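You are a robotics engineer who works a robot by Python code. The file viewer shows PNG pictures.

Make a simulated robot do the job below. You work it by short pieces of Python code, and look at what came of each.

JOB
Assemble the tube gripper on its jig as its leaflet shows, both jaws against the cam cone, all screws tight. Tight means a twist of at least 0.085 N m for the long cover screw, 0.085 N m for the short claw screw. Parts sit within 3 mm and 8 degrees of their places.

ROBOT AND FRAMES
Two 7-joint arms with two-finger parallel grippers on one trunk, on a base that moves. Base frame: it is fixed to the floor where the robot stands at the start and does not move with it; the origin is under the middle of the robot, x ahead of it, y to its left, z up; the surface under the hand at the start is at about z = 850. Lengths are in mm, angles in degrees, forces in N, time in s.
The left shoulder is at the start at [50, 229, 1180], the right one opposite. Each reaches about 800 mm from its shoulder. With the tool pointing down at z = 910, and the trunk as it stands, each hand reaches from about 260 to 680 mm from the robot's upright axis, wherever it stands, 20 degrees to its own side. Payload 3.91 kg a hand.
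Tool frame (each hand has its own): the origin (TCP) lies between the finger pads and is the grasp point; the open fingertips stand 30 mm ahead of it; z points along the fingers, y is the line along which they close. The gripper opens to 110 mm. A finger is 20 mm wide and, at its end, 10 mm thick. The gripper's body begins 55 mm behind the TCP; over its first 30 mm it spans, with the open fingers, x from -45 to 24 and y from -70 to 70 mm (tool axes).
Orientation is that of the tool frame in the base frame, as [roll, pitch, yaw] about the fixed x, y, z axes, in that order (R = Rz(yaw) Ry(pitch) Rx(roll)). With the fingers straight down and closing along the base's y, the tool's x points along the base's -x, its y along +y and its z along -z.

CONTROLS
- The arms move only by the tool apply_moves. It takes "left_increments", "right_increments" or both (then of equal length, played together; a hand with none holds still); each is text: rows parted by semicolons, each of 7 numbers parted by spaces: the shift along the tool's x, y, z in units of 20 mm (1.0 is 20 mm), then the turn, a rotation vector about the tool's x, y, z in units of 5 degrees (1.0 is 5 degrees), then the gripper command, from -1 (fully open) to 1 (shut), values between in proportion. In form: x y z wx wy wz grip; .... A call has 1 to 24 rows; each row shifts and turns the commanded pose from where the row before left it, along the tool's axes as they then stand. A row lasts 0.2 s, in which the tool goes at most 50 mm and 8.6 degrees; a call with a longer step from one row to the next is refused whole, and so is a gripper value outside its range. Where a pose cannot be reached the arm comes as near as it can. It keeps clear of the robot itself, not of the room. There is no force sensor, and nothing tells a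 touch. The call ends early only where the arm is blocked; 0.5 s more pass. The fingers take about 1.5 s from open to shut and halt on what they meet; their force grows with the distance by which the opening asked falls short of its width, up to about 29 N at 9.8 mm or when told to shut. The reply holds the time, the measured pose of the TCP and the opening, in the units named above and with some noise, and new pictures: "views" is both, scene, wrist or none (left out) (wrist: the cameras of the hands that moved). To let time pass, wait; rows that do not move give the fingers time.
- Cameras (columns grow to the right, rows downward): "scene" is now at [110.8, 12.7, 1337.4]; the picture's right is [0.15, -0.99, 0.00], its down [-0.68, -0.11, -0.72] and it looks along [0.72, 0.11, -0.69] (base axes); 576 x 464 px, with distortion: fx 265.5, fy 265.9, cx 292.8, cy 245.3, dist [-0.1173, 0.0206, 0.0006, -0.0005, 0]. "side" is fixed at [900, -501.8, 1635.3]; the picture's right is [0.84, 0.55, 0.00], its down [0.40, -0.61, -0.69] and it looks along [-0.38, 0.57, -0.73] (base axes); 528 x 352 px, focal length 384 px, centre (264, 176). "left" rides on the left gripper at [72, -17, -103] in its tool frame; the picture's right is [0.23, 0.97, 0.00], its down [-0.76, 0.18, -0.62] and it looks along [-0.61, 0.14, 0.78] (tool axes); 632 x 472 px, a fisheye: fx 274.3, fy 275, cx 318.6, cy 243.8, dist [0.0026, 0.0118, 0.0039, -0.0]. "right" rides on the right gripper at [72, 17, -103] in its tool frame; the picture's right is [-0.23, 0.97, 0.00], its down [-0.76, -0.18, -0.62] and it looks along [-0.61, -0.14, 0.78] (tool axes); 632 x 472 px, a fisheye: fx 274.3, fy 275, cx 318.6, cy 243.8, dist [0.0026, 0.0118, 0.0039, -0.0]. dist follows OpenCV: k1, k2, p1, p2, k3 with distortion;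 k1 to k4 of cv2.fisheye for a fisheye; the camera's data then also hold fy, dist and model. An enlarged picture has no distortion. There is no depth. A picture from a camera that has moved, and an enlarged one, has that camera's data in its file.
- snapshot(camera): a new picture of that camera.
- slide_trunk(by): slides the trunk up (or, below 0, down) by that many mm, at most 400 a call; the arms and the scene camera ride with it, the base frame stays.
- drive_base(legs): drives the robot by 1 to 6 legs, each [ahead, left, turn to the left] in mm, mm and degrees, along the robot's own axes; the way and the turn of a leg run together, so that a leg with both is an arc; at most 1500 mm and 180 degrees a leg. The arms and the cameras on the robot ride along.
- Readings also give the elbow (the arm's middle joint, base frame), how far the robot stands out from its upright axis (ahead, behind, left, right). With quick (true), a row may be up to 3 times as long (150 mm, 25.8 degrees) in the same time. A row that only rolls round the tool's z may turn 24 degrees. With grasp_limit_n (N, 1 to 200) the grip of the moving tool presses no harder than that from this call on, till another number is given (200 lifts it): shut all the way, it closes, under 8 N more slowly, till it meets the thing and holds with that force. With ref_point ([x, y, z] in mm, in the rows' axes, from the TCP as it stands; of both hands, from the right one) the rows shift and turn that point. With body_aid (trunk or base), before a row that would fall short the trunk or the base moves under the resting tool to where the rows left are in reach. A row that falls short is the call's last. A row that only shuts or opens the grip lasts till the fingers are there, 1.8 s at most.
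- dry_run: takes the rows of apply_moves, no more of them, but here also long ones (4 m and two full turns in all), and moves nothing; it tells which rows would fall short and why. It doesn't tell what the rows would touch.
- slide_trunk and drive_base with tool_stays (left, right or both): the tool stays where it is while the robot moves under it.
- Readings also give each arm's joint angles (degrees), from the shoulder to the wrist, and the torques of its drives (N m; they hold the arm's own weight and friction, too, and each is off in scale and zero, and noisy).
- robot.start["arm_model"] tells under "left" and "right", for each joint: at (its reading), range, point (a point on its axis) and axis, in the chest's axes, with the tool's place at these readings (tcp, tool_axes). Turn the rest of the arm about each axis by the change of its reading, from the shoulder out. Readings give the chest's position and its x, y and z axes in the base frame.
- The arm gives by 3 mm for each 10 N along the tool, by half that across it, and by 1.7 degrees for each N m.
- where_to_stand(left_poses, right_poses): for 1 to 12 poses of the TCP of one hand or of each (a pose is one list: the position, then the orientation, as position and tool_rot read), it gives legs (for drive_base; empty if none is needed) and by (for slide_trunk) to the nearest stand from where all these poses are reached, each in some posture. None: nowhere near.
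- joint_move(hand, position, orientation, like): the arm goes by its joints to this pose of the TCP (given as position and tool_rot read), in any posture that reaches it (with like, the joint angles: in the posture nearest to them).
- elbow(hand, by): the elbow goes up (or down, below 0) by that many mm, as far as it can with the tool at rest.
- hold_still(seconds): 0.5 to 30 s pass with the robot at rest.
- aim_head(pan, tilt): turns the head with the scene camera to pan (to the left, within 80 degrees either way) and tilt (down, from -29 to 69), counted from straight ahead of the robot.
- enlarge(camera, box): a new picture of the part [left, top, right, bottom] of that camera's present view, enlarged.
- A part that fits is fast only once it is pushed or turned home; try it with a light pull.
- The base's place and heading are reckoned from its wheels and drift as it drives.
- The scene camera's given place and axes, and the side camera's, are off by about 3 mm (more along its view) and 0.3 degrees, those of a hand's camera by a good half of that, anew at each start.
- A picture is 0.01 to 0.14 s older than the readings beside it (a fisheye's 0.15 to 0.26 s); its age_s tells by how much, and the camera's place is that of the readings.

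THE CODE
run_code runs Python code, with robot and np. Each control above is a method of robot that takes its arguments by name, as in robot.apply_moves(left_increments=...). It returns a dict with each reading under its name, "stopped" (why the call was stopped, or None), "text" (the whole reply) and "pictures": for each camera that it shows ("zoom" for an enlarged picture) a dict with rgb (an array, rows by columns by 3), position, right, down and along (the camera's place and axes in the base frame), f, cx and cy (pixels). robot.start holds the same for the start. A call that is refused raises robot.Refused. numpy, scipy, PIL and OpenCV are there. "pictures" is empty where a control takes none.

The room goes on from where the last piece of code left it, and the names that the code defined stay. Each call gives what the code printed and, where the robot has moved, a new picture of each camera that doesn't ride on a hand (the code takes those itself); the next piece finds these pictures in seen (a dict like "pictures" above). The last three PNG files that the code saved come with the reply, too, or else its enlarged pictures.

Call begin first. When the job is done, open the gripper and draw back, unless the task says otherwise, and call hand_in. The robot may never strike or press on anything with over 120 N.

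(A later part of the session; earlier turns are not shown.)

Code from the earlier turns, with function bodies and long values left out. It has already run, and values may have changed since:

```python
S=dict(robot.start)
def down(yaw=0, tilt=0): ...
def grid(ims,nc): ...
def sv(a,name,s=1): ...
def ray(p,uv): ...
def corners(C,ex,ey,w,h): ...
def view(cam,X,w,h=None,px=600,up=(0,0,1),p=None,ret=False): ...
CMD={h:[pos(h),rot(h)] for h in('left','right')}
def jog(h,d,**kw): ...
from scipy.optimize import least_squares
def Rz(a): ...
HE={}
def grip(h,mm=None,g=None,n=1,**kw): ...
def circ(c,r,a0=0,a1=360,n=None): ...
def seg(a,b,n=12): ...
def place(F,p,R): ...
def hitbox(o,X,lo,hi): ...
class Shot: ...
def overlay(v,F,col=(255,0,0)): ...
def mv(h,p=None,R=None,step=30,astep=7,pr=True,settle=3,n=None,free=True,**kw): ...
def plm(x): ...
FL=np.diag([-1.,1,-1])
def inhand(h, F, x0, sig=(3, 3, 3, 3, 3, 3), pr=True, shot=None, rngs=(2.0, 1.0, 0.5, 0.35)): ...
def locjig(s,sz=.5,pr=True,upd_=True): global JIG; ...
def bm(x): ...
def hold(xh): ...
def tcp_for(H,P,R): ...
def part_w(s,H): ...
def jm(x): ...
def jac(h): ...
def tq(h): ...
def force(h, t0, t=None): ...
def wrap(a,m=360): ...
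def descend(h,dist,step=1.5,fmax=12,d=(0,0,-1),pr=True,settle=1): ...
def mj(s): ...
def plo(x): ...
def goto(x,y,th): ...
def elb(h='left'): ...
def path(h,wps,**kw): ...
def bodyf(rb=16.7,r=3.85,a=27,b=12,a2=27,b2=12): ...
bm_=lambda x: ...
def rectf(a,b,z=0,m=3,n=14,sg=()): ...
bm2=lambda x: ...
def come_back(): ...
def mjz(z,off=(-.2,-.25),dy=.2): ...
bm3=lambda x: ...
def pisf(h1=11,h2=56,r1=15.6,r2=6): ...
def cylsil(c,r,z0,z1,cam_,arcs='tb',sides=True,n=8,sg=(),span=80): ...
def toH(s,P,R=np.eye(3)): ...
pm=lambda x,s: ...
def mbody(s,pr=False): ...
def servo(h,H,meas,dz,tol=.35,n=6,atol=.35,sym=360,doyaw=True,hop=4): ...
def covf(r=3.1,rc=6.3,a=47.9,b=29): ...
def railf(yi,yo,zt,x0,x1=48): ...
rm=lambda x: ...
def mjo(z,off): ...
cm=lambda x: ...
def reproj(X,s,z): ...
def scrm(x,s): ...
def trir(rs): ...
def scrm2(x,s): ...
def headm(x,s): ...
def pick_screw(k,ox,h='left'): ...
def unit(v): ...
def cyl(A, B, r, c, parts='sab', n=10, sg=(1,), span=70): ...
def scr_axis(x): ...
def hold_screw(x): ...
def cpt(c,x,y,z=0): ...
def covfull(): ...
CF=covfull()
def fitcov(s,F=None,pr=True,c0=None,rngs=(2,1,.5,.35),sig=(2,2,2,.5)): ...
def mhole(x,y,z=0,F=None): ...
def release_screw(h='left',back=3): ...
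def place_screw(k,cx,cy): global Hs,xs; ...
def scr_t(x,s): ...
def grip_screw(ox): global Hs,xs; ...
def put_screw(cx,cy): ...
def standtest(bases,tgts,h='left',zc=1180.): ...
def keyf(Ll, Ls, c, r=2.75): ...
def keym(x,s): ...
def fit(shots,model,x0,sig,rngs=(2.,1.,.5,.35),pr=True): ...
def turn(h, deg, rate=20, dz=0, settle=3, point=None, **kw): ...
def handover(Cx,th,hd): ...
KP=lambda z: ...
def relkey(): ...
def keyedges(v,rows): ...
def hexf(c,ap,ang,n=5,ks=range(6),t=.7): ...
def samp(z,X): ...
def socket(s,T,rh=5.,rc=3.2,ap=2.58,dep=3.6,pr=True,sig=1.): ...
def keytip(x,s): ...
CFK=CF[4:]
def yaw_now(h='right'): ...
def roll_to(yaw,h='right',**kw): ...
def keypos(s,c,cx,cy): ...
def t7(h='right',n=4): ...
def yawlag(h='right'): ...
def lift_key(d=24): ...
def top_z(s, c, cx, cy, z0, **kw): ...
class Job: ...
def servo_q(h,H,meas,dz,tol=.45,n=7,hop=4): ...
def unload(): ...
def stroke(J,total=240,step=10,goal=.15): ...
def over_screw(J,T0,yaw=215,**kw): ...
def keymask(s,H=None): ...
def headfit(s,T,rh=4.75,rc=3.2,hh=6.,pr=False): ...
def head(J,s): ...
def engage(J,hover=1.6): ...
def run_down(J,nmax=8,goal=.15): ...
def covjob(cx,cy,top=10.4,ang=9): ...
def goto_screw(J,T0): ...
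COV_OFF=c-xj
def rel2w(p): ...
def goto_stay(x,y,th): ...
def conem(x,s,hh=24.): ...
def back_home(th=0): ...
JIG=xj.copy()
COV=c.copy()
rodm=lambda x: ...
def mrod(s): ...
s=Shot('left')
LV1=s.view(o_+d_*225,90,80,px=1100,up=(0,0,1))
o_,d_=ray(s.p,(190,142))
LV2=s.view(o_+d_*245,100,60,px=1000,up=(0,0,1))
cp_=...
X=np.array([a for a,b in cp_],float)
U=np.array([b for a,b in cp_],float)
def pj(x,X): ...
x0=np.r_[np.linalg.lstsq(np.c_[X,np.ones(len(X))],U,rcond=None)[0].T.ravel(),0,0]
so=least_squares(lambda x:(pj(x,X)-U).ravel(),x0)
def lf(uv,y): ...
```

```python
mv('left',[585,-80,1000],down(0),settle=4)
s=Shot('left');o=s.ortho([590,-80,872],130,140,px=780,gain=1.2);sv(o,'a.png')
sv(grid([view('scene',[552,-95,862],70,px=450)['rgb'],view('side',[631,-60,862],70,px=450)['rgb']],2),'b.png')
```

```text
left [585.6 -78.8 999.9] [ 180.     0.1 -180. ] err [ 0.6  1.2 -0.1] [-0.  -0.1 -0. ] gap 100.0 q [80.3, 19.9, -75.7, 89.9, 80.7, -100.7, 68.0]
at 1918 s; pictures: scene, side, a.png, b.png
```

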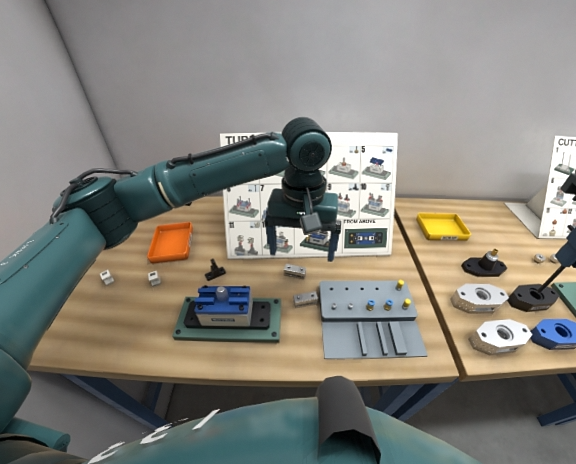

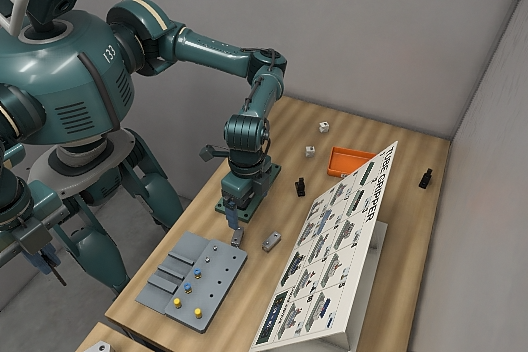

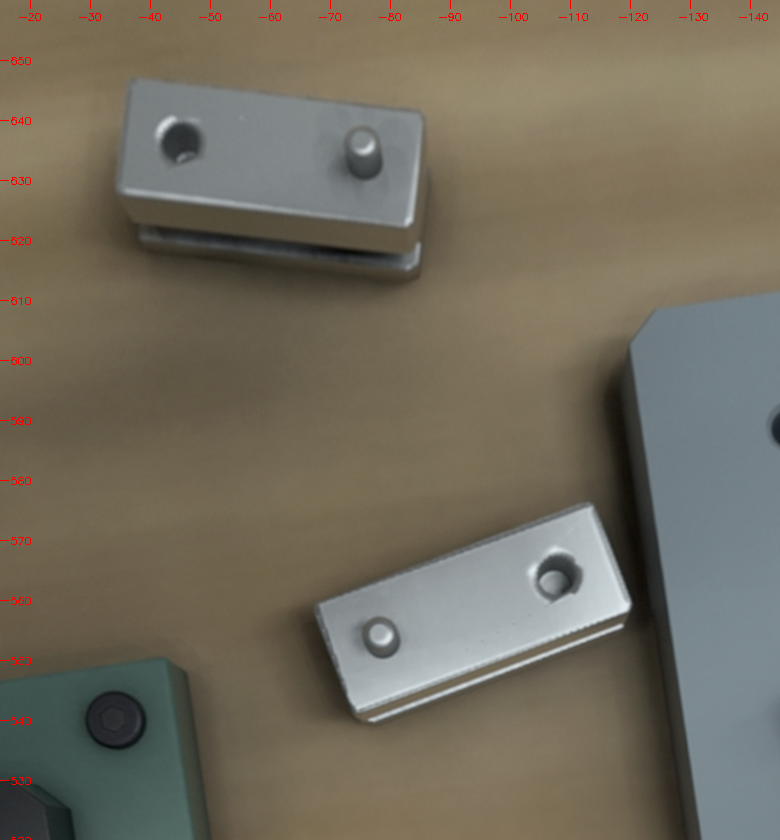

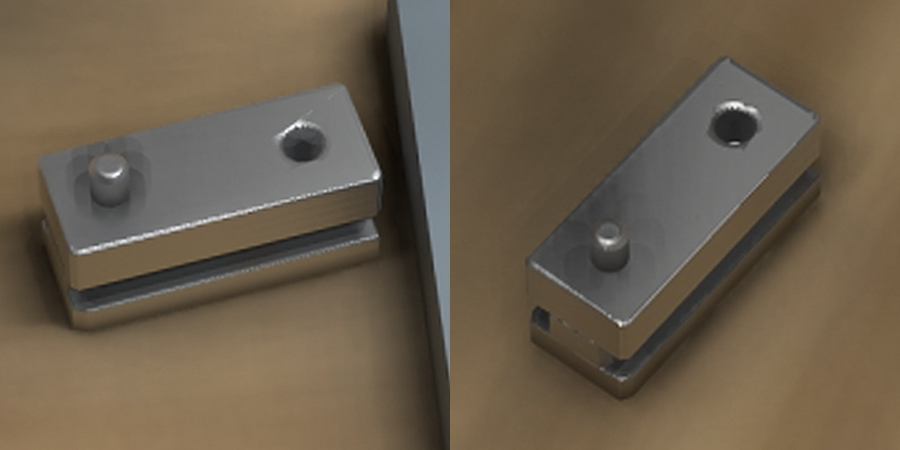

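```python
grip('left',36,n=0)
mv('left',[559,-93.5,980],down(-69.6),astep=8,pr=False)
mv('left',[559,-93.5,930],down(-69.6),settle=4,step=15)
s=Shot('left')
def jawf(a=24.5,b=10.,hb=22): return [seg([a-4,b,-.6],[-a+3,b,-.6],16),seg([-a+3,-b,-.6],[a-4,-b,-.6],16),seg([-a,b-2,-.6],[-a,-b+2,-.6],8),seg([a,-b+2.5,-.6],[a,b-2.5,-.6],8),seg([a,-b+3,-hb+.8],[a,b-3,-hb+.8],8)]
jwm=lambda x:place(jawf(*x[4:7]),x[:3],x[3])
xw=fit(s,jwm,[559,-93.5,872,110.4,24.5,10,22],[2,2,0,2,1,.5,2])
v=s.view([559,-93.5,864],66,px=800,gain=1.2);sv(overlay(v,jwm(xw)),'a.png')
```

```text
left [559.1 -91.  928.6] [179.9   0.2 110.2] err [ 0.1  2.5 -1.4] [-0.15 -0.16 -0.2 ] gap 35.9 q [74.7, 20.2, -82.6, 94.0, 75.8, -92.8, 2.9]
fit [559.24 -93.99 872.   109.71  25.07   9.34  22.64] good 50/56 0:16/0.09 1:16/0.02 2:8/0.05 3:8/0.05 4:8/0.05
at 1924 s; pictures: scene, side, a.png
```

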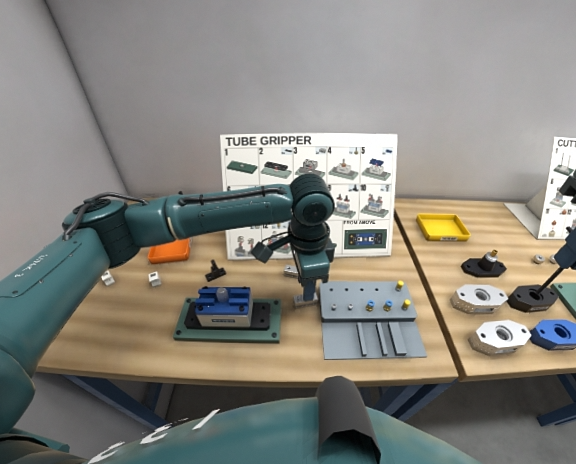

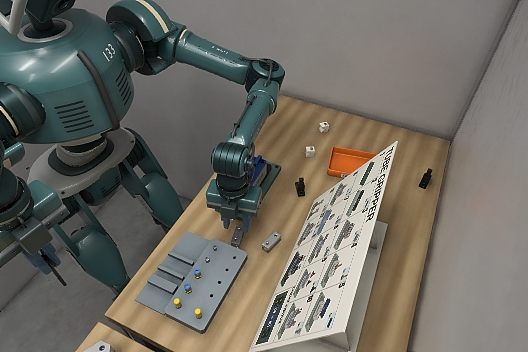

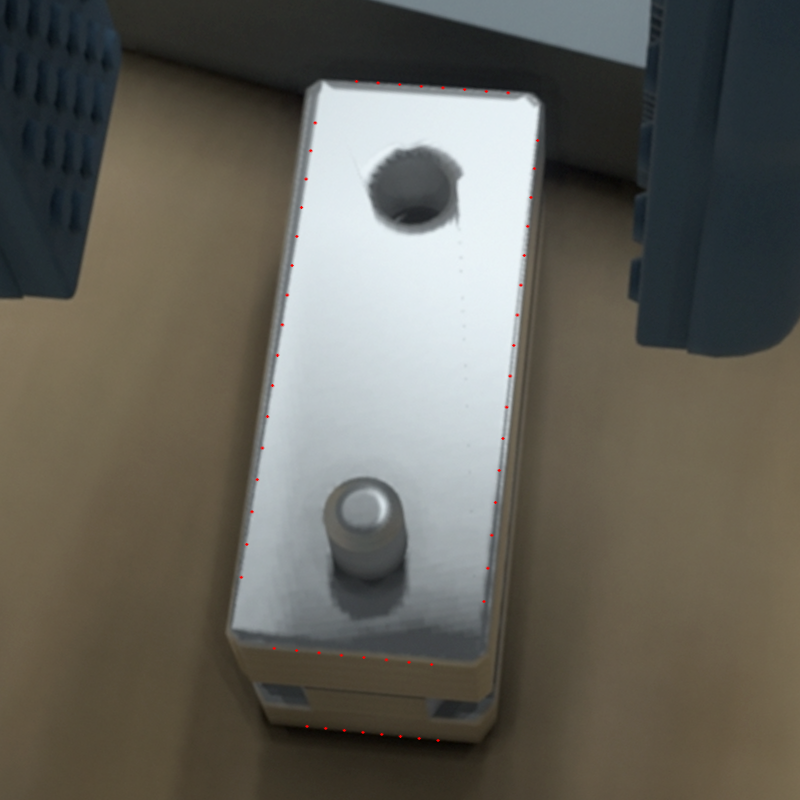

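```python
mv('left',CMD['left'][0]+np.r_[xw[:2],893.7]-s.P,down(xw[3]-180),step=8)
print(grip('left',g=1,n=3))
jog('left',[0,0,12],step=6,pr=False,free=False);jog('left',[0,0,90],settle=0,pr=False)
mv('left',cpt(COV,75,0,43.7+25),down(COV[3]),settle=4)
JAWF=jawf(25,9.3,22.5)
xh,st_,m=inhand('left',JAWF,[0,0,21.7,180,0,0],sig=(2,.3,1,1,.1,.3))
v=overlay(st_.view([5,0,28],66,px=500,gain=1.2),m(xh))
s=Shot('left');c=fitcov(s,CFK);v2=overlay(s.view(cpt(c,30,0,5),120,px=700,gain=1.2),place(CFK,c[:3],c[3]))
sv(grid([v['rgb'],v2['rgb']],2),'a.png')
```

```text
left [561.6 -94.  893.5] [-180.     0.1  109.8] err [ 1.89  0.49 -0.7 ] [-0.09 -0.03  0.09] gap 35.9 q [71.6, 19.4, -84.6, 91.5, 72.7, -89.5, 1.1]
19.6
left [501.2 -20.9 997. ] [179.9  -0.1  99.3] err [-0.55 -0.57 -1.51] [ 0.11 -0.08  0.15] gap 19.6 q [80.4, 35.7, -77.6, 115.4, 85.6, -99.5, -2.2]
fit [  0.11   0.25  23.18 179.39  -0.01   0.3 ] good 36/56 0:1/0.13 1:16/0.03 2:6/0.04 3:8/0.06 4:8/0.04
fit [489.11  54.02 930.03 -80.71] good 100/128
at 1931 s; pictures: scene, side, a.png
```

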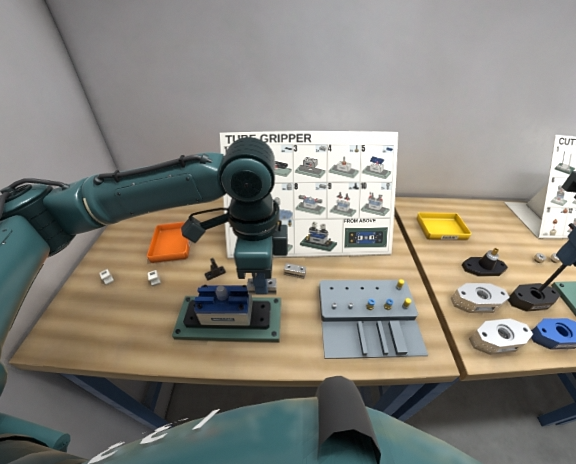

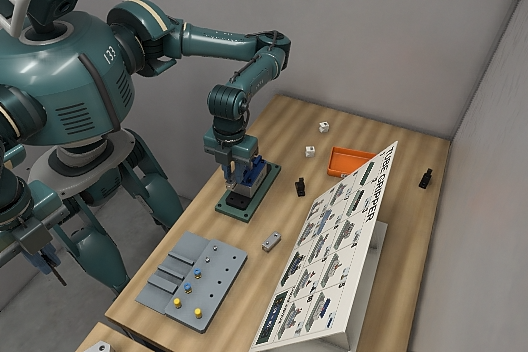

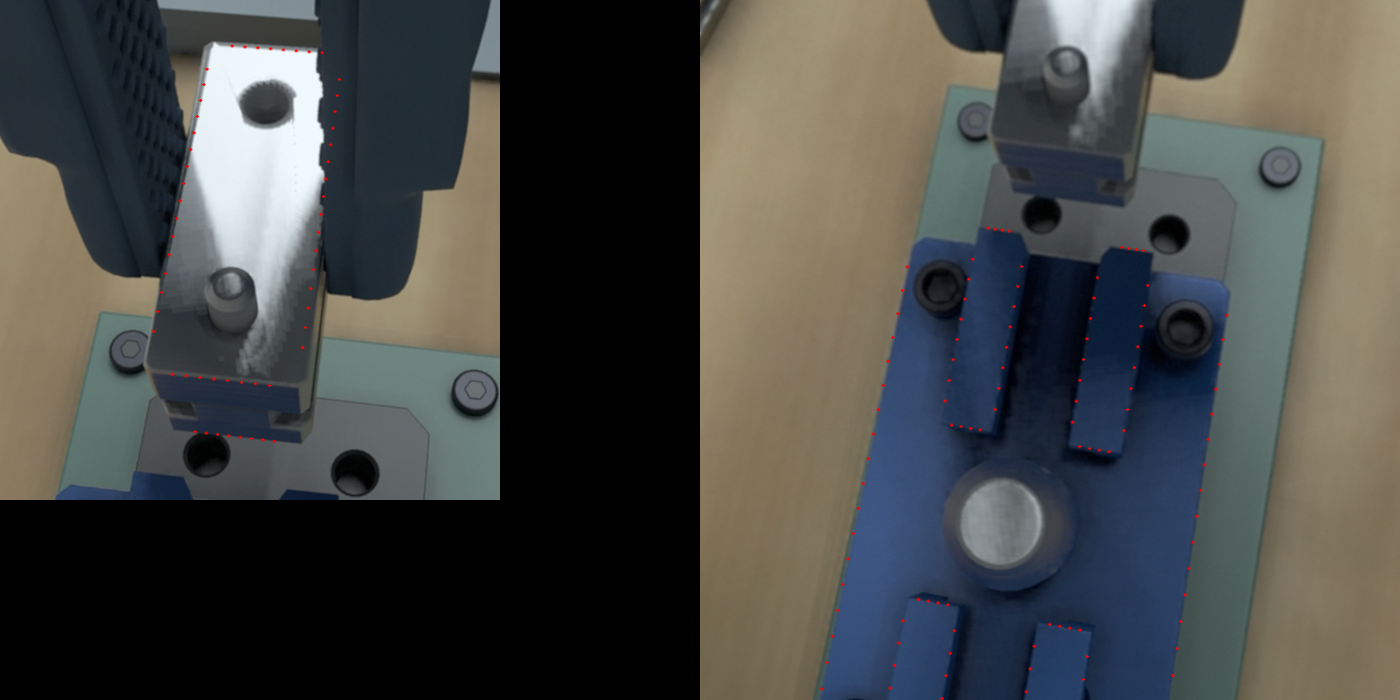

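```python
HELD={'left':[],'right':[]}
def occluded(h,Xt,m=.7):
    o=HE[h][0];g=S[h+'_finger_gap']/2;oc=hitbox(o,Xt,[-45,-70,-140],[22,70,-54])
    for s in(1,-1):
        for lo,hi in (([-10-m,g-m*.3,-60],[10+m,g+10+m,30+m]),([-10-m,g+1,-60],[10+m,g+15+m,13])):
            l=np.array(lo,float);u=np.array(hi,float)
            if s<0: l[1],u[1]=-u[1],-l[1]
            oc|=hitbox(o,Xt,l,u)
    for lo,hi in HELD[h]: oc|=hitbox(o,Xt,lo,hi)
    return oc
HELD['left']=[([-26,-11,21],[26,11,45.5])]
COV=c.copy();HJ=(np.array([.1,0,44.3]),FL@Rz(180))
def relcov(s,H,pr=False):
    c=fitcov(s,CFK,pr=pr,sig=(2,2,2,.3));P,R=part_w(s,H);relcov.c=c
    return (P-c[:3])@Rz(c[3]),wrap(np.degrees(np.arctan2(R[1,0],R[0,0]))-c[3],180),np.degrees((Rz(-c[3])@R)[:2,2])
mv('left',*tcp_for(HJ,cpt(COV,46,0,11.35+5),COV[3]+180),step=10,settle=4)
print(relcov(Shot('left'),HJ,True))
d,F=descend('left',9,step=1,fmax=4.5)
s=Shot('left');print(relcov(s,HJ,True));c=relcov.c
sv(overlay(s.view(cpt(c,10,0,5),120,px=500,gain=1.2),place(CFK,c[:3],c[3])),'a.png')
```

```text
left [497.1  10.5 990.6] [179.9  -0.1  99.3] err [ 0.54  1.98 -0.08] [ 0.11 -0.08  0.01] gap 19.6 q [79.0, 41.7, -77.2, 118.5, 85.2, -98.8, -5.2]
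fit [489.66  54.48 929.37 -80.91] good 84/112 
(array([45.53, -0.19, 17.25]), np.float64(0.1671892793740426), array([ 0.11, -0.08]))
1.0:-0,-0,2 2.0:-1,-1,3 3.0:-2,-1,3 4.0:-2,-1,2 5.0:1,-0,2 6.0:-1,-1,3 7.0:-1,-1,5 CONTACT
  cmd [496.61   8.72 983.67] err [-0.31  0.38  1.53]
fit [489.55  54.66 928.65 -80.87] good 84/112 
(array([46.83, -0.7 , 11.65]), np.float64(0.18170571291415172), array([ 0.1 , -0.13]))
at 1936 s; pictures: scene, side, a.png
```

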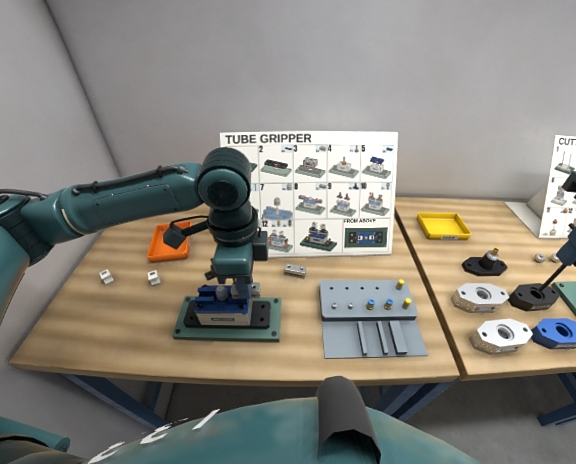

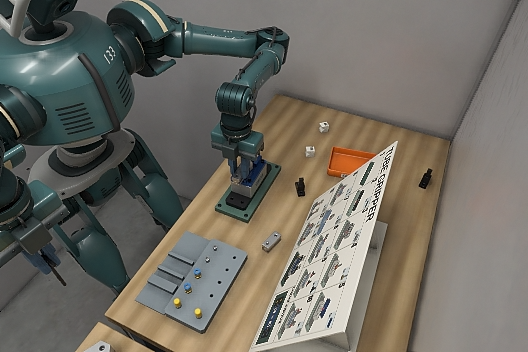

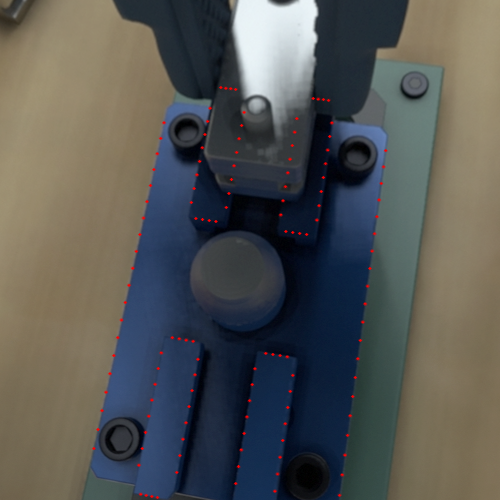

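```python
HJ=(np.array([.1,0,44.5]),FL@Rz(180))
def line_up(H,sx,x0=75.,zt=.3,n=9):
    for i in range(n):
        s=Shot('left');r,a,tl=relcov(s,H);c=relcov.c;e=np.array([sx*x0,0,zt])-r;print('  rel',r,round(a,2),tl,fit.good)
        if abs(e[1])<.3+.02*i and abs(e[2])<.3+.02*i and abs(e[0])<1.2 and abs(a)<.4: return r
        if i==n-1: return r
        k=1 if np.linalg.norm(e)>1.5 else .7;R0=CMD['left'][1];R1=Rz(-a if abs(a)>.3 else 0)@R0
        p1=CMD['left'][0]+Rz(c[3])@e*k
        mv('left',p1+Rz(c[3])@[sx*4,0,0],R1,pr=False,free=False,settle=0);mv('left',p1,R1,pr=False,free=False)
jog('left',[0,0,8],pr=False,free=False)
mv('left',*tcp_for(HJ,cpt(COV,82,0,19),COV[3]+180),step=12,pr=False)
mv('left',*tcp_for(HJ,cpt(COV,80,0,.3),COV[3]+180),step=8,pr=False,settle=4)
line_up(HJ,1)
din=Rz(COV[3])@[-1,0,0]
d,F=descend('left',9,step=1,fmax=6,d=din)
s=Shot('left');print(relcov(s,HJ));c=relcov.c
sv(grid([s.view(cpt(c,48,0,8),60,px=450,gain=1.3)['rgb'],view('scene',cpt(c,55,0,8),70,px=450)['rgb']],2),'a.png')
```

```text
rel [80.73 -0.36  0.38] -0.02 [ 0.11 -0.11] 87
  rel [75.47 -0.2   0.94] -0.01 [ 0.12 -0.08] 83
  rel [74.52 -0.08  0.84] -0.0 [ 0.11 -0.12] 90
  rel [75.01 -0.13  0.2 ] 0.03 [ 0.14 -0.1 ] 89
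1.0:3,-1,-1 2.0:0,-1,2 3.0:1,-2,0 4.0:2,0,-0 5.0:1,-1,0 6.0:-1,0,-1 7.0:0,-2,-1 8.0:2,-0,1 9.0:1,-1,1
  cmd [500.1  -10.33 973.86] err [0.4  1.33 0.64]
(array([66.56, -0.28, -0.17]), np.float64(0.00991473051851699), array([ 0.13, -0.2 ]))
at 1949 s; pictures: scene, side, a.png
```

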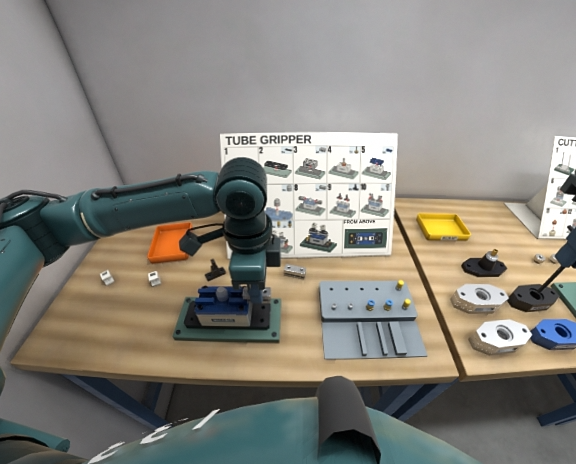

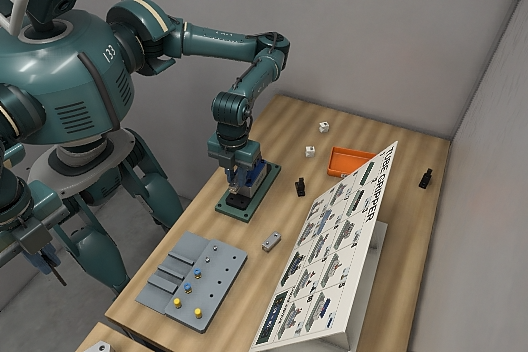

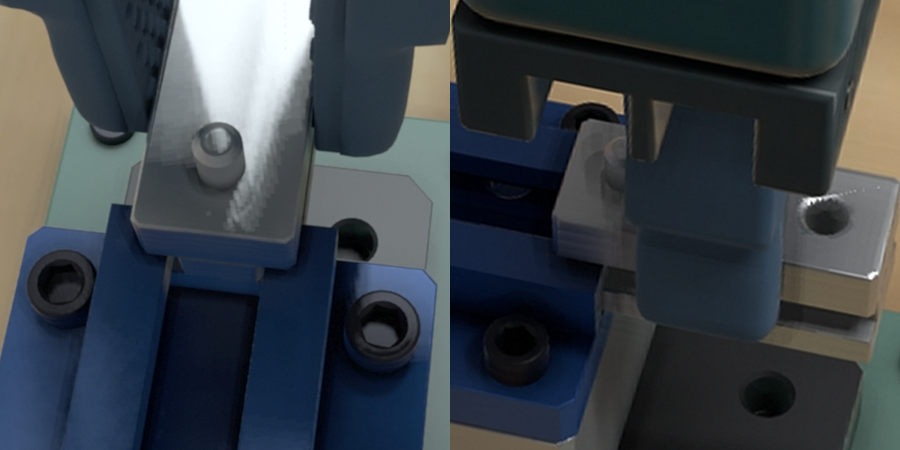

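```python
d,F=descend('left',28,step=2,fmax=8,d=din)
if d>27.9: d,F=descend('left',7,step=1,fmax=5,d=din)
s=Shot('left');print(relcov(s,HJ));c=relcov.c
sv(grid([s.view(cpt(c,12,0,14),50,px=450,gain=1.3)['rgb'],view('side',cpt(c,12,0,14),70,px=450)['rgb']],2),'a.png')
```

```text
2.0:0,0,-1 4.0:0,0,1 6.0:0,-0,-0 8.0:1,0,0 10.0:-1,0,-1 12.0:0,-0,-0 14.0:-1,0,-1 16.0:0,0,-2 18.0:-0,-0,1 20.0:-1,1,1 22.0:0,1,1 24.0:-2,0,1 26.0:-2,0,1 28.0:-0,0,0
  cmd [495.58  17.3  973.86] err [1.12 0.2  1.34]
1.0:-1,-0,1 2.0:-0,-1,-0 3.0:1,-1,1 4.0:2,-2,2 5.0:1,-3,1 6.0:-0,-5,3 7.0:1,-7,-2 CONTACT
  cmd [494.45  24.21 973.86] err [-0.15 -3.01  0.54]
(array([34.5 , -0.07,  0.41]), np.float64(-0.061692437856549986), array([-0.28, -0.14]))
at 1960 s; pictures: scene, side, a.png
```

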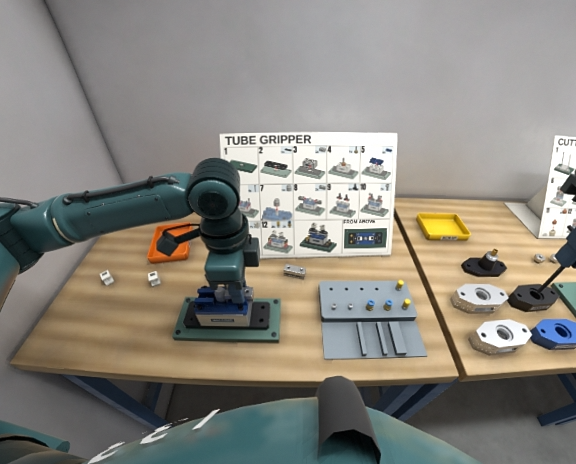

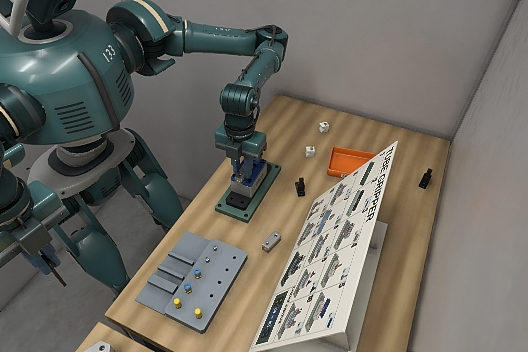

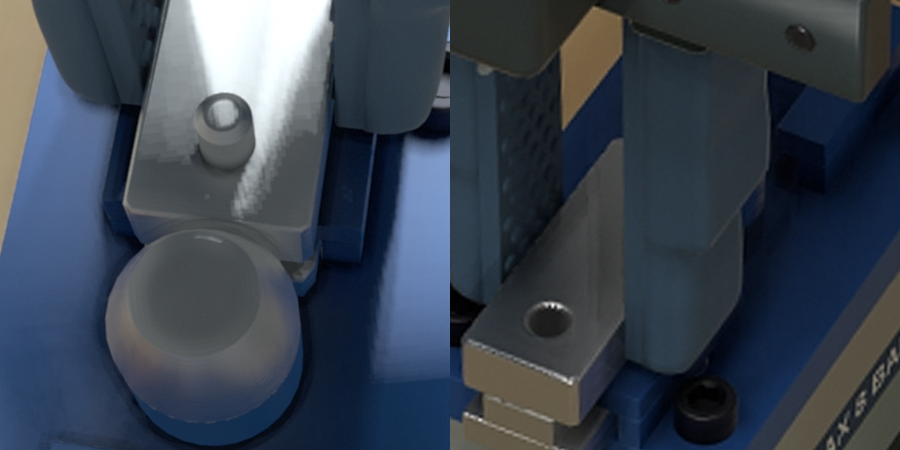

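```python
jog('left',-din*2.2,pr=False,free=False)
grip('left',34,n=1);HELD['left']=[]
jog('left',[0,0,45],step=12,pr=False)
mv('left',[600,-50,1010],down(0),astep=8,pr=False,settle=0)
mv('left',[634.5,-60,985],down(83.5),astep=8,pr=False)
mv('left',[634.5,-60,930],down(83.5),settle=4,step=15)
s=Shot('left')
xw=fit(s,jwm,[634.5,-60,872,-96.5,25,9.35,22.5],[2,2,0,2,.2,.3,.3])
v=s.view([634.5,-60,864],66,px=500,gain=1.2);sv(overlay(v,jwm(xw)),'a.png')
```

```text
left [633.6 -59.9 929.9] [179.8  -0.1 -96.5] err [-0.9  0.1 -0.1] [-0.08  0.21 -0.  ] gap 34.9 q [74.1, 18.3, -77.1, 76.8, 73.6, -94.0, 139.8]
fit [634.36 -59.97 872.   -96.28  24.89   9.86  22.8 ] good 50/56 0:15/0.06 1:16/0.09 2:8/0.01 3:8/0.05 4:8/0.05
at 1971 s; pictures: scene, side, a.png
```

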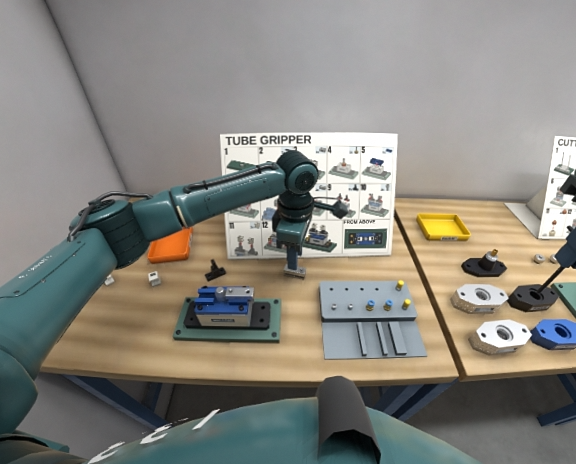

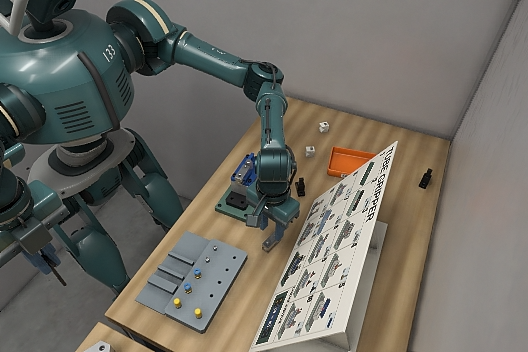

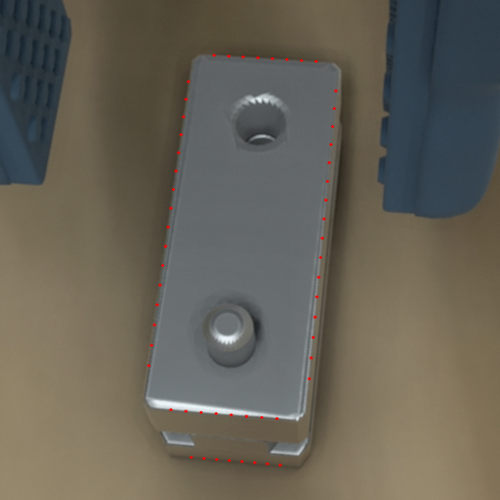

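```python
OCC=[([-10,-10,4],[10,10,28]),([9.5,-10.6,11.6],[60.5,10.6,22.5])]
def covmask(s,c):
    o=(s.p['position']-c[:3])@Rz(c[3])
    def f(X):
        Y=(X-c[:3])@Rz(c[3]);oc=np.zeros(len(X),bool)
        for lo,hi in OCC: oc|=hitbox(o,Y,lo,hi)
        return oc
    return f
def fitcov(s,F=None,pr=True,c0=None,rngs=(2,1,.5,.35),sig=(2,2,2,.5)):
    F=CF if F is None else F;s.get(corners(COV[:3],[1,0,0],[0,1,0],30,30),minw=150);s.mask=covmask(s,COV)
    x=fit(s,lambda x:place(F,x[:3],x[3]),COV if c0 is None else c0,sig,rngs=rngs,pr=pr);s.mask=None;return x
mv('left',CMD['left'][0]+np.r_[xw[:2],893.7]-s.P,down(xw[3]+180),step=8)
print(grip('left',g=1,n=3))
jog('left',[0,0,12],step=6,pr=False,free=False);jog('left',[-20,0,120],settle=0,pr=False)
COV=np.array([489.55,54.5,929.1,-80.88])
mv('left',[540,130,1030],down(90),pr=False,settle=0)
mv('left',cpt(COV,-75,0,43.7+25),down(COV[3]+180),settle=4);elb()
xh,st_,m=inhand('left',jawf(25,9.6,22.5),[0,0,22.3,180,0,0],sig=(2,.3,.3,1,.1,.3))
v=overlay(st_.view([5,0,28],66,px=400,gain=1.2),m(xh))
HELD['left']=[([-26,-11,21],[26,11,45.5])]
HJ=(np.array([xh[0],0,44.3]),FL@Rz(180))
mv('left',*tcp_for(HJ,cpt(COV,-46,0,11.35+5),COV[3]),step=10,settle=4)
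print(relcov(Shot('left'),HJ,True))
d,F=descend('left',9,step=1,fmax=5)
s=Shot('left');print(relcov(s,HJ,True));c=relcov.c
sv(grid([v['rgb'],overlay(s.view(cpt(c,-10,0,5),120,px=400,gain=1.2),place(CFK,c[:3],c[3]))['rgb']],2),'a.png')
```

```text
left [633.3 -58.9 895.1] [179.8  -0.1 -96.5] err [-1.86  0.83  1.25] [-0.08  0.21 -0.22] gap 34.9 q [70.8, 17.9, -78.3, 75.1, 71.1, -90.6, 138.7]
19.8
left [476.  129.  996.5] [180.    0.2 -81.2] err [-1.66  0.45 -1.3 ] [ 0.2   0.03 -0.32] gap 19.8 q [75.1, 64.9, -71.0, 125.3, 88.0, -98.2, 158.2]
  elbow [307.0, 373.7, 1146.3] wall gap 111
fit [  0.81   0.15  22.12 180.36  -0.     0.47] good 38/56 0:5/0.05 1:16/0.11 2:7/0.02 3:8/0.06 4:8/0.10
left [481.2 101.2 989.3] [180.    0.2 -81.2] err [-0.93  0.48 -0.45] [ 0.2   0.03 -0.32] gap 19.8 q [74.7, 59.5, -71.9, 124.4, 86.4, -98.5, 162.4]
fit [489.21  55.37 928.95 -80.92] good 72/104 
(array([-45.4 ,  -0.59,  16.42]), np.float64(-0.18180997922246434), array([0.18, 0.02]))
1.0:-1,-0,1 2.0:-1,-1,1 3.0:-1,-1,-0 4.0:-2,-1,2 5.0:-1,-1,1 6.0:-2,-0,4 7.0:-1,0,6 CONTACT
  cmd [482.04 100.77 982.71] err [-0.74  0.23  2.39]
fit [488.32  55.34 929.45 -80.88] good 70/88 
(array([-45.47,  -0.25,  11.75]), np.float64(0.27799500887596196), array([-0.  ,  0.12]))
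at 1986 s; pictures: scene, side, a.png
```

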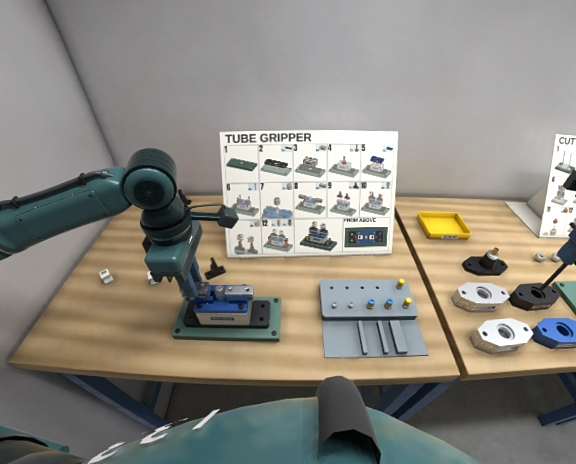

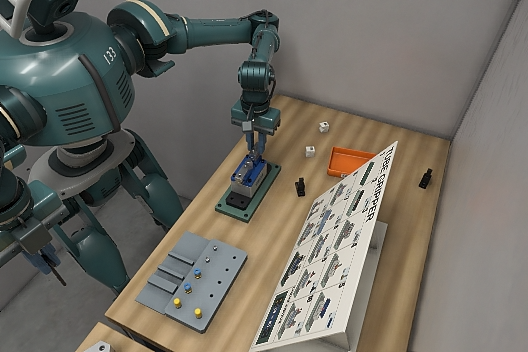

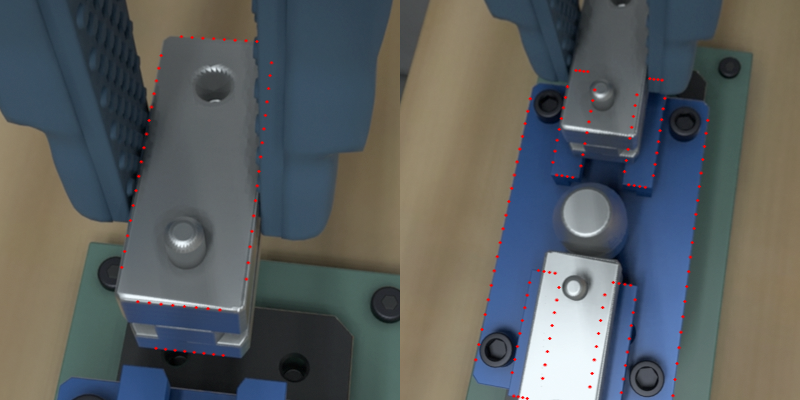

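```python
HJ=(np.array([xh[0],0,44.65]),FL@Rz(180))
jog('left',[0,0,8],pr=False,free=False)
mv('left',*tcp_for(HJ,cpt(COV,-83,0,19),COV[3]),step=12,pr=False)
mv('left',*tcp_for(HJ,cpt(COV,-81,0,.3),COV[3]),step=8,pr=False,settle=4)
line_up(HJ,-1)
din=Rz(COV[3])@[1,0,0]
d,F=descend('left',9,step=1,fmax=6,d=din)
s=Shot('left');r=relcov(s,HJ);print(r)
if d>8.9 and r[0][0]>-68.5:
    d,F=descend('left',28,step=2,fmax=8,d=din)
    if d>27.9: d,F=descend('left',8,step=1,fmax=5,d=din)
    s=Shot('left');print(relcov(s,HJ))
c=relcov.c
sv(grid([s.view(cpt(c,-12,0,14),70,px=450,gain=1.3)['rgb'],view('scene',cpt(c,-15,0,14),100,px=450)['rgb']],2),'a.png')
```

```text
rel [-80.36  -0.71   0.26] 0.18 [0.12 0.13] 85
  rel [-75.03   0.97   0.11] 0.19 [0.12 0.15] 90
  rel [-75.05   0.08  -0.94] 0.17 [0.07 0.15] 93
  rel [-75.24  -0.65   0.25] 0.18 [0.11 0.17] 94
  rel [-74.8   -0.19   0.24] 0.18 [0.1  0.16] 94
1.0:-0,1,-3 2.0:-0,2,1 3.0:-0,0,-0 4.0:-1,1,-2 5.0:1,2,-2 6.0:0,2,-2 7.0:1,0,-2 8.0:-1,1,-3 9.0:1,2,-2
  cmd [479.31 120.89 975.1 ] err [-0.01  0.51 -0.1 ]
(array([-66.67,   0.05,   0.73]), np.float64(0.19474558766607686), array([0.15, 0.07]))
2.0:-1,-0,-1 4.0:-1,-1,-0 6.0:-2,0,0 8.0:-2,-0,0 10.0:-1,0,1 12.0:-1,2,-3 14.0:-2,0,-2 16.0:-2,-0,-1 18.0:0,1,-1 20.0:-0,1,-1 22.0:-1,1,-2 24.0:-0,0,-1 26.0:-1,1,-0 28.0:-1,1,0
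  cmd [483.75  93.24 975.1 ] err [-0.45  0.16 -0.6 ]
1.0:-0,-1,-0 2.0:-0,-1,-1 3.0:1,1,-1 4.0:-1,1,0 5.0:-1,4,-0 6.0:-2,4,-1 7.0:-2,7,0 CONTACT
  cmd [484.86  86.33 975.1 ] err [-0.86  1.97 -0.7 ]
(array([-33.99,   0.06,   0.48]), np.float64(0.3366946802530464), array([0.47, 0.13]))
at 2012 s; pictures: scene, side, a.png
```

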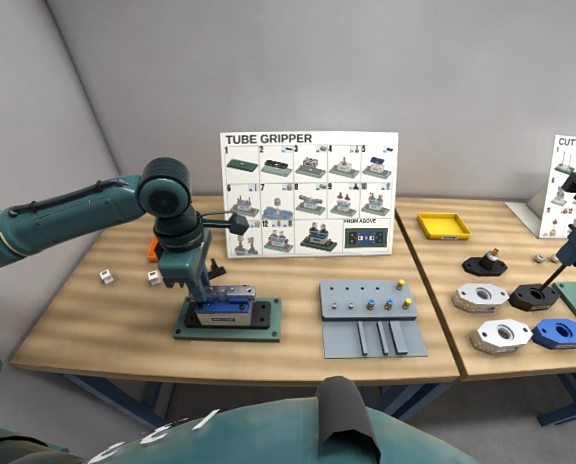

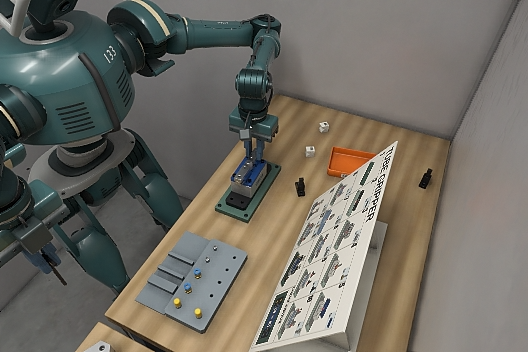

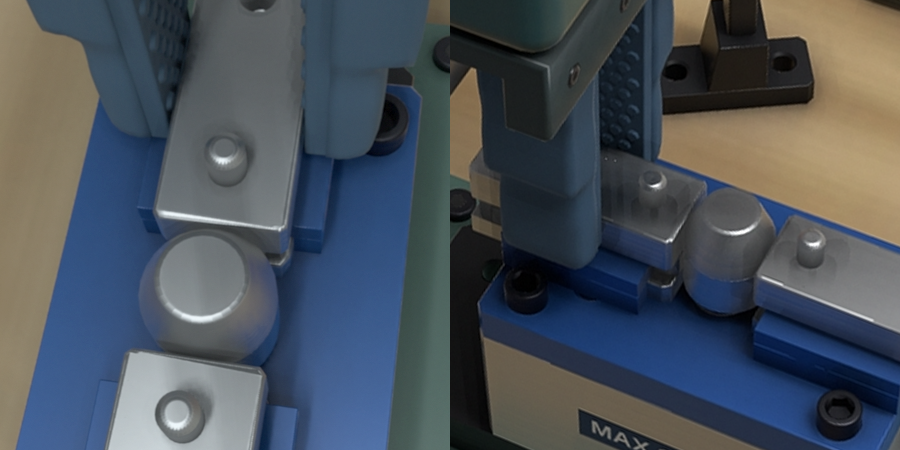

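```python
jog('left',-din*2.2,pr=False,free=False)
grip('left',34,n=1);HELD['left']=[]
jog('left',[0,0,40],step=12,pr=False)
OCC.append(([-60.5,-10.6,11.6],[-9.5,10.6,22.5]))
grip('left',90,n=0)
mv('left',[500,55,1020],down(9),astep=8,settle=4)
s=Shot('left');c=fitcov(s,CFK);o=s.ortho(cpt(c,0,0,22),135,60,px=1215,gain=1.2);sv(o,'a.png');oJ=o;cJ=c.copy()
mv('left',[610,135,975],down(-20),settle=4)
s=Shot('left');o=s.ortho([603,124,858],90,px=600,gain=2);oC=o
sv(grid([o['rgb'],view('scene',[603,124,872],80,px=600)['rgb']],2),'b.png')
```

```text
left [ 500.3   56.3 1019.9] [-179.8   -0.2 -170.9] err [ 0.3  1.3 -0.1] [-0.23  0.17  0.1 ] gap 89.9 q [77.9, 49.0, -70.2, 119.3, 88.3, -102.9, 77.9]
fit [489.22  55.14 928.39 -80.73] good 60/72 0:20/0.01 1:20/0.05 7:8/0.05 8:2/0.05 9:3/0.18 15:8/0.03 16:2/0.06 17:3/0.28
left [609.1 135.8 972.7] [-180.     0.1  159.9] err [-0.9  0.8 -2.3] [-0.03 -0.09 -0.1 ] gap 89.9 q [75.2, 48.8, -72.6, 92.9, 80.6, -96.6, 22.2]
at 2021 s; pictures: scene, side, a.png, b.png
```

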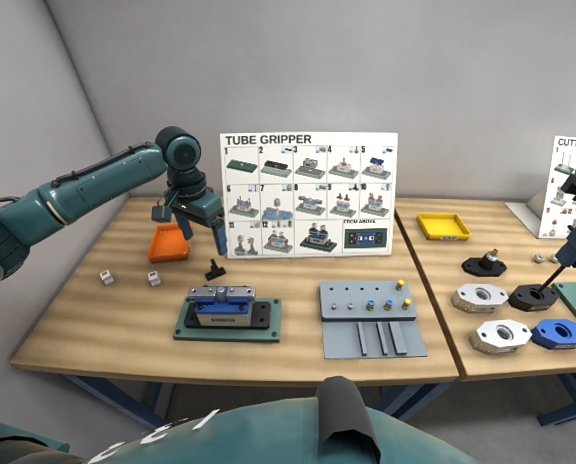

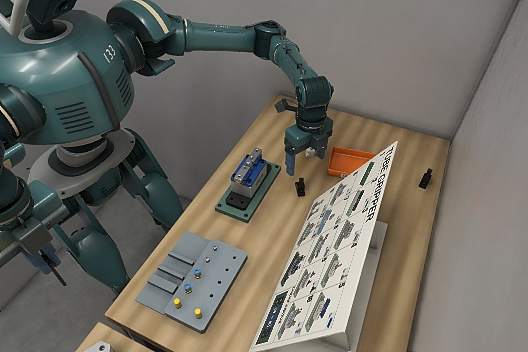

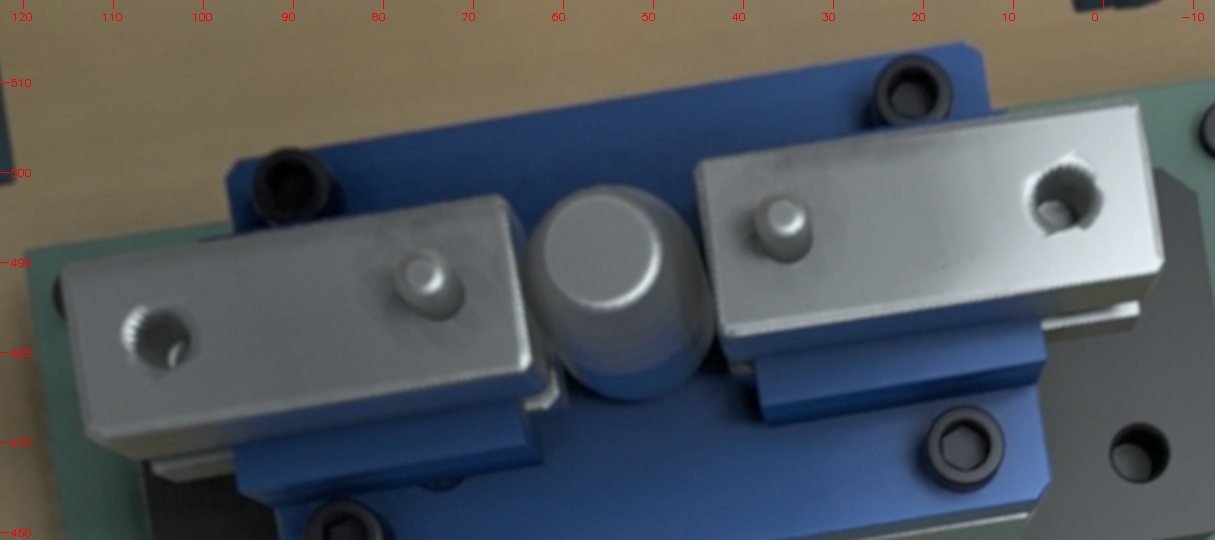

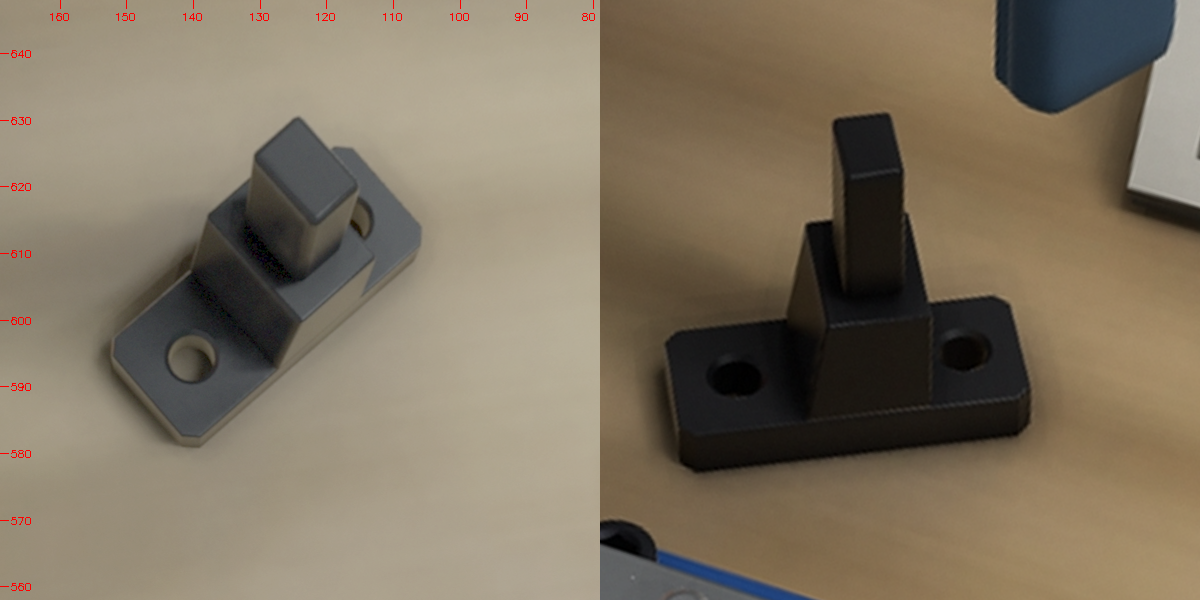

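```python
mv('left',[520,80,1020],down(-60),pr=False,settle=0)
mv('left',cpt(COV,-10,0,85),down(COV[3]),settle=4)
def jawtop(a,b,hx=16,hr=3.9): return [seg([a-4,b,-.3],[-a+3,b,-.3],16),seg([-a+3,-b,-.3],[a-4,-b,-.3],16),seg([-a,b-2,-.3],[-a,-b+2,-.3],8),seg([a,-b+2.5,-.3],[a,b-2.5,-.3],8)]
def measure_jaws(s,pr=True):
    global JIG,COV
    xj=fit(s,jm,JIG,[4,4,3,1],rngs=(3,1.5,.7,.35),pr=pr);c=fitcov(s,CFK,c0=xj+COV_OFF,sig=(1,1,.5,.3),pr=pr);out=[];F=[]
    for sx in(-1,1):
        m=lambda x:place(jawtop(x[4],x[5]),x[:3],x[3])
        x=fit(s,m,[*cpt(c,sx*35.3,0,22),c[3]+(sx>0)*180,24.8,9.8],[1,.5,0,.5,.3,.3],rngs=(1.2,.7,.35),pr=pr);out.append(x[:4]-xj);F+=m(x)
        print(' jaw in cover',((x[:3]-c[:3])@Rz(c[3])).round(2),round(wrap(x[3]-c[3],180),2))
    JIG=xj.copy();COV=c.copy();return out,F,c
s=Shot('left');JAW_OFF,F,c=measure_jaws(s);print(c-JIG,COV_OFF)
o=s.ortho(cpt(c,0,0,22),135,60,px=1080,gain=1.2);sv(overlay(o,F),'a.png')
```

```text
left [ 487.5   62.9 1014.6] [179.9  -0.1  99.1] err [-0.46 -1.47  0.5 ] [ 0.11 -0.08 -0.02] gap 89.9 q [77.9, 51.9, -71.5, 122.6, 88.3, -101.6, -11.5]
fit [489.34  54.79 865.44   8.28] good 60/60 0:20/0.00 1:20/0.01 2:20/0.02
fit [489.6   53.83 929.1  -80.76] good 74/88 
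fit [484.06  88.42 951.1  -80.97  25.08   9.6 ] good 41/48 0:13/0.04 1:16/0.01 2:8/0.01 3:8/0.02
 jaw in cover [-35.03   0.09  22.  ] -0.21
fit [495.14  18.07 951.1   98.55  24.62   9.54] good 39/48 0:16/0.02 1:16/0.16 2:8/0.00 3:8/0.01
 jaw in cover [36.19 -0.28 22.  ] -0.69
[  0.26  -0.96  63.66 -89.03] [  0.54  -0.61  63.66 -89.1 ]
at 2025 s; pictures: scene, side, a.png
```

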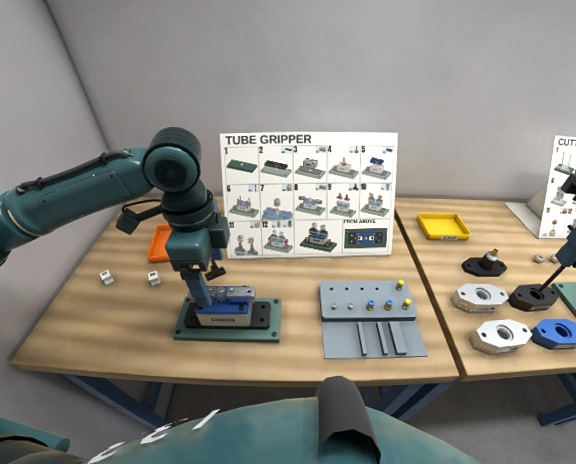

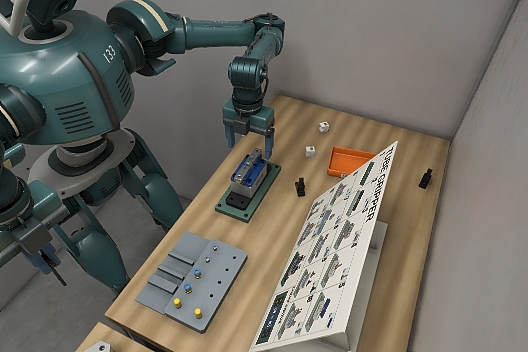

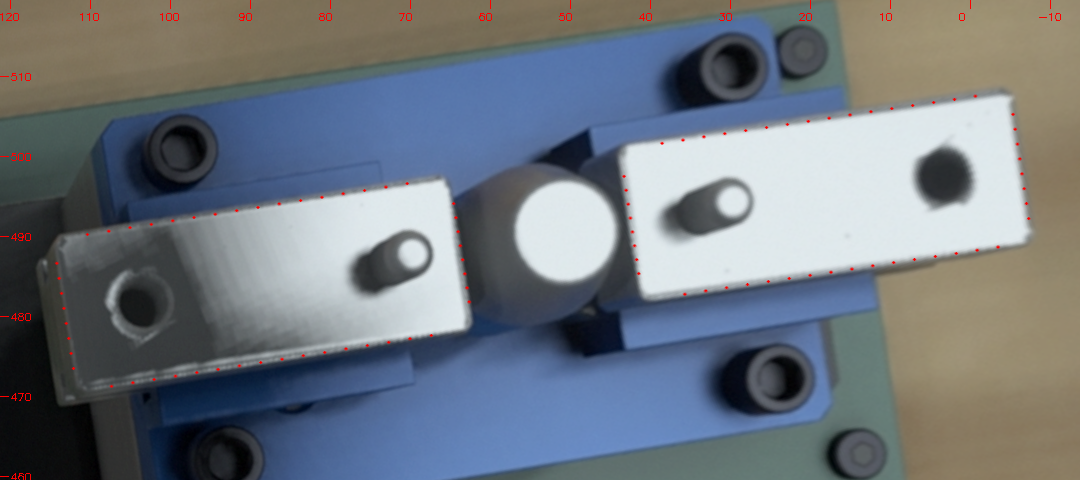

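```python
grip('left',40,n=0)
mv('left',[570,110,1030],down(-60),pr=False,settle=0)
mv('left',[604.7,128.3,1000],down(-49.5),pr=False,settle=0)
mv('left',[604.7,128.3,945],down(-49.5),settle=4,step=15)
s=Shot('left')
def clawf(a=24,b=9.5,hr=3.9,px=1.7,pa=4.5,pb=6,pz=44,near=-1):
    n=near;F=[seg([n*(a-3),b,0],[n*9.5,b,0],8),seg([n*(a-3),-b,0],[n*9.5,-b,0],8),seg([n*a,b-3,-7.5],[n*a,-b+3,-7.5],8),circ([n*16,0,0],hr)]
    return F+[(f[0]+[px,0,0],f[1]) for f in rectf(pa,pb,pz-.3,m=1.2,n=7)]
clm=lambda x:place(clawf(*x[4:11]),x[:3],x[3])
xcl=fit(s,clm,[604.7,128.3,858,-49.5,24,9.5,3.9,1.7,4.5,6,44],[2,2,0,2,1,.7,.4,1,.7,.7,1.5])
v=s.view([604.7,128.3,872],70,px=700,gain=2);sv(overlay(v,clm(xcl)),'a.png')
```

```text
left [604.9 128.6 943.9] [-179.9   -0.1  130.4] err [ 0.2  0.3 -1.1] [ 0.01  0.14 -0.1 ] gap 39.5 q [72.1, 48.7, -73.9, 93.7, 78.6, -93.1, -6.5]
fit [604.   128.17 858.   -49.46  24.39   9.96   3.63   2.3    3.36   5.86  42.18] good 71/80 0:8/0.05 1:8/0.04 2:8/0.05 3:28/0.06 4:7/0.05 5:7/0.02 6:7/0.04 7:7/0.02
at 2030 s; pictures: scene, side, a.png
```

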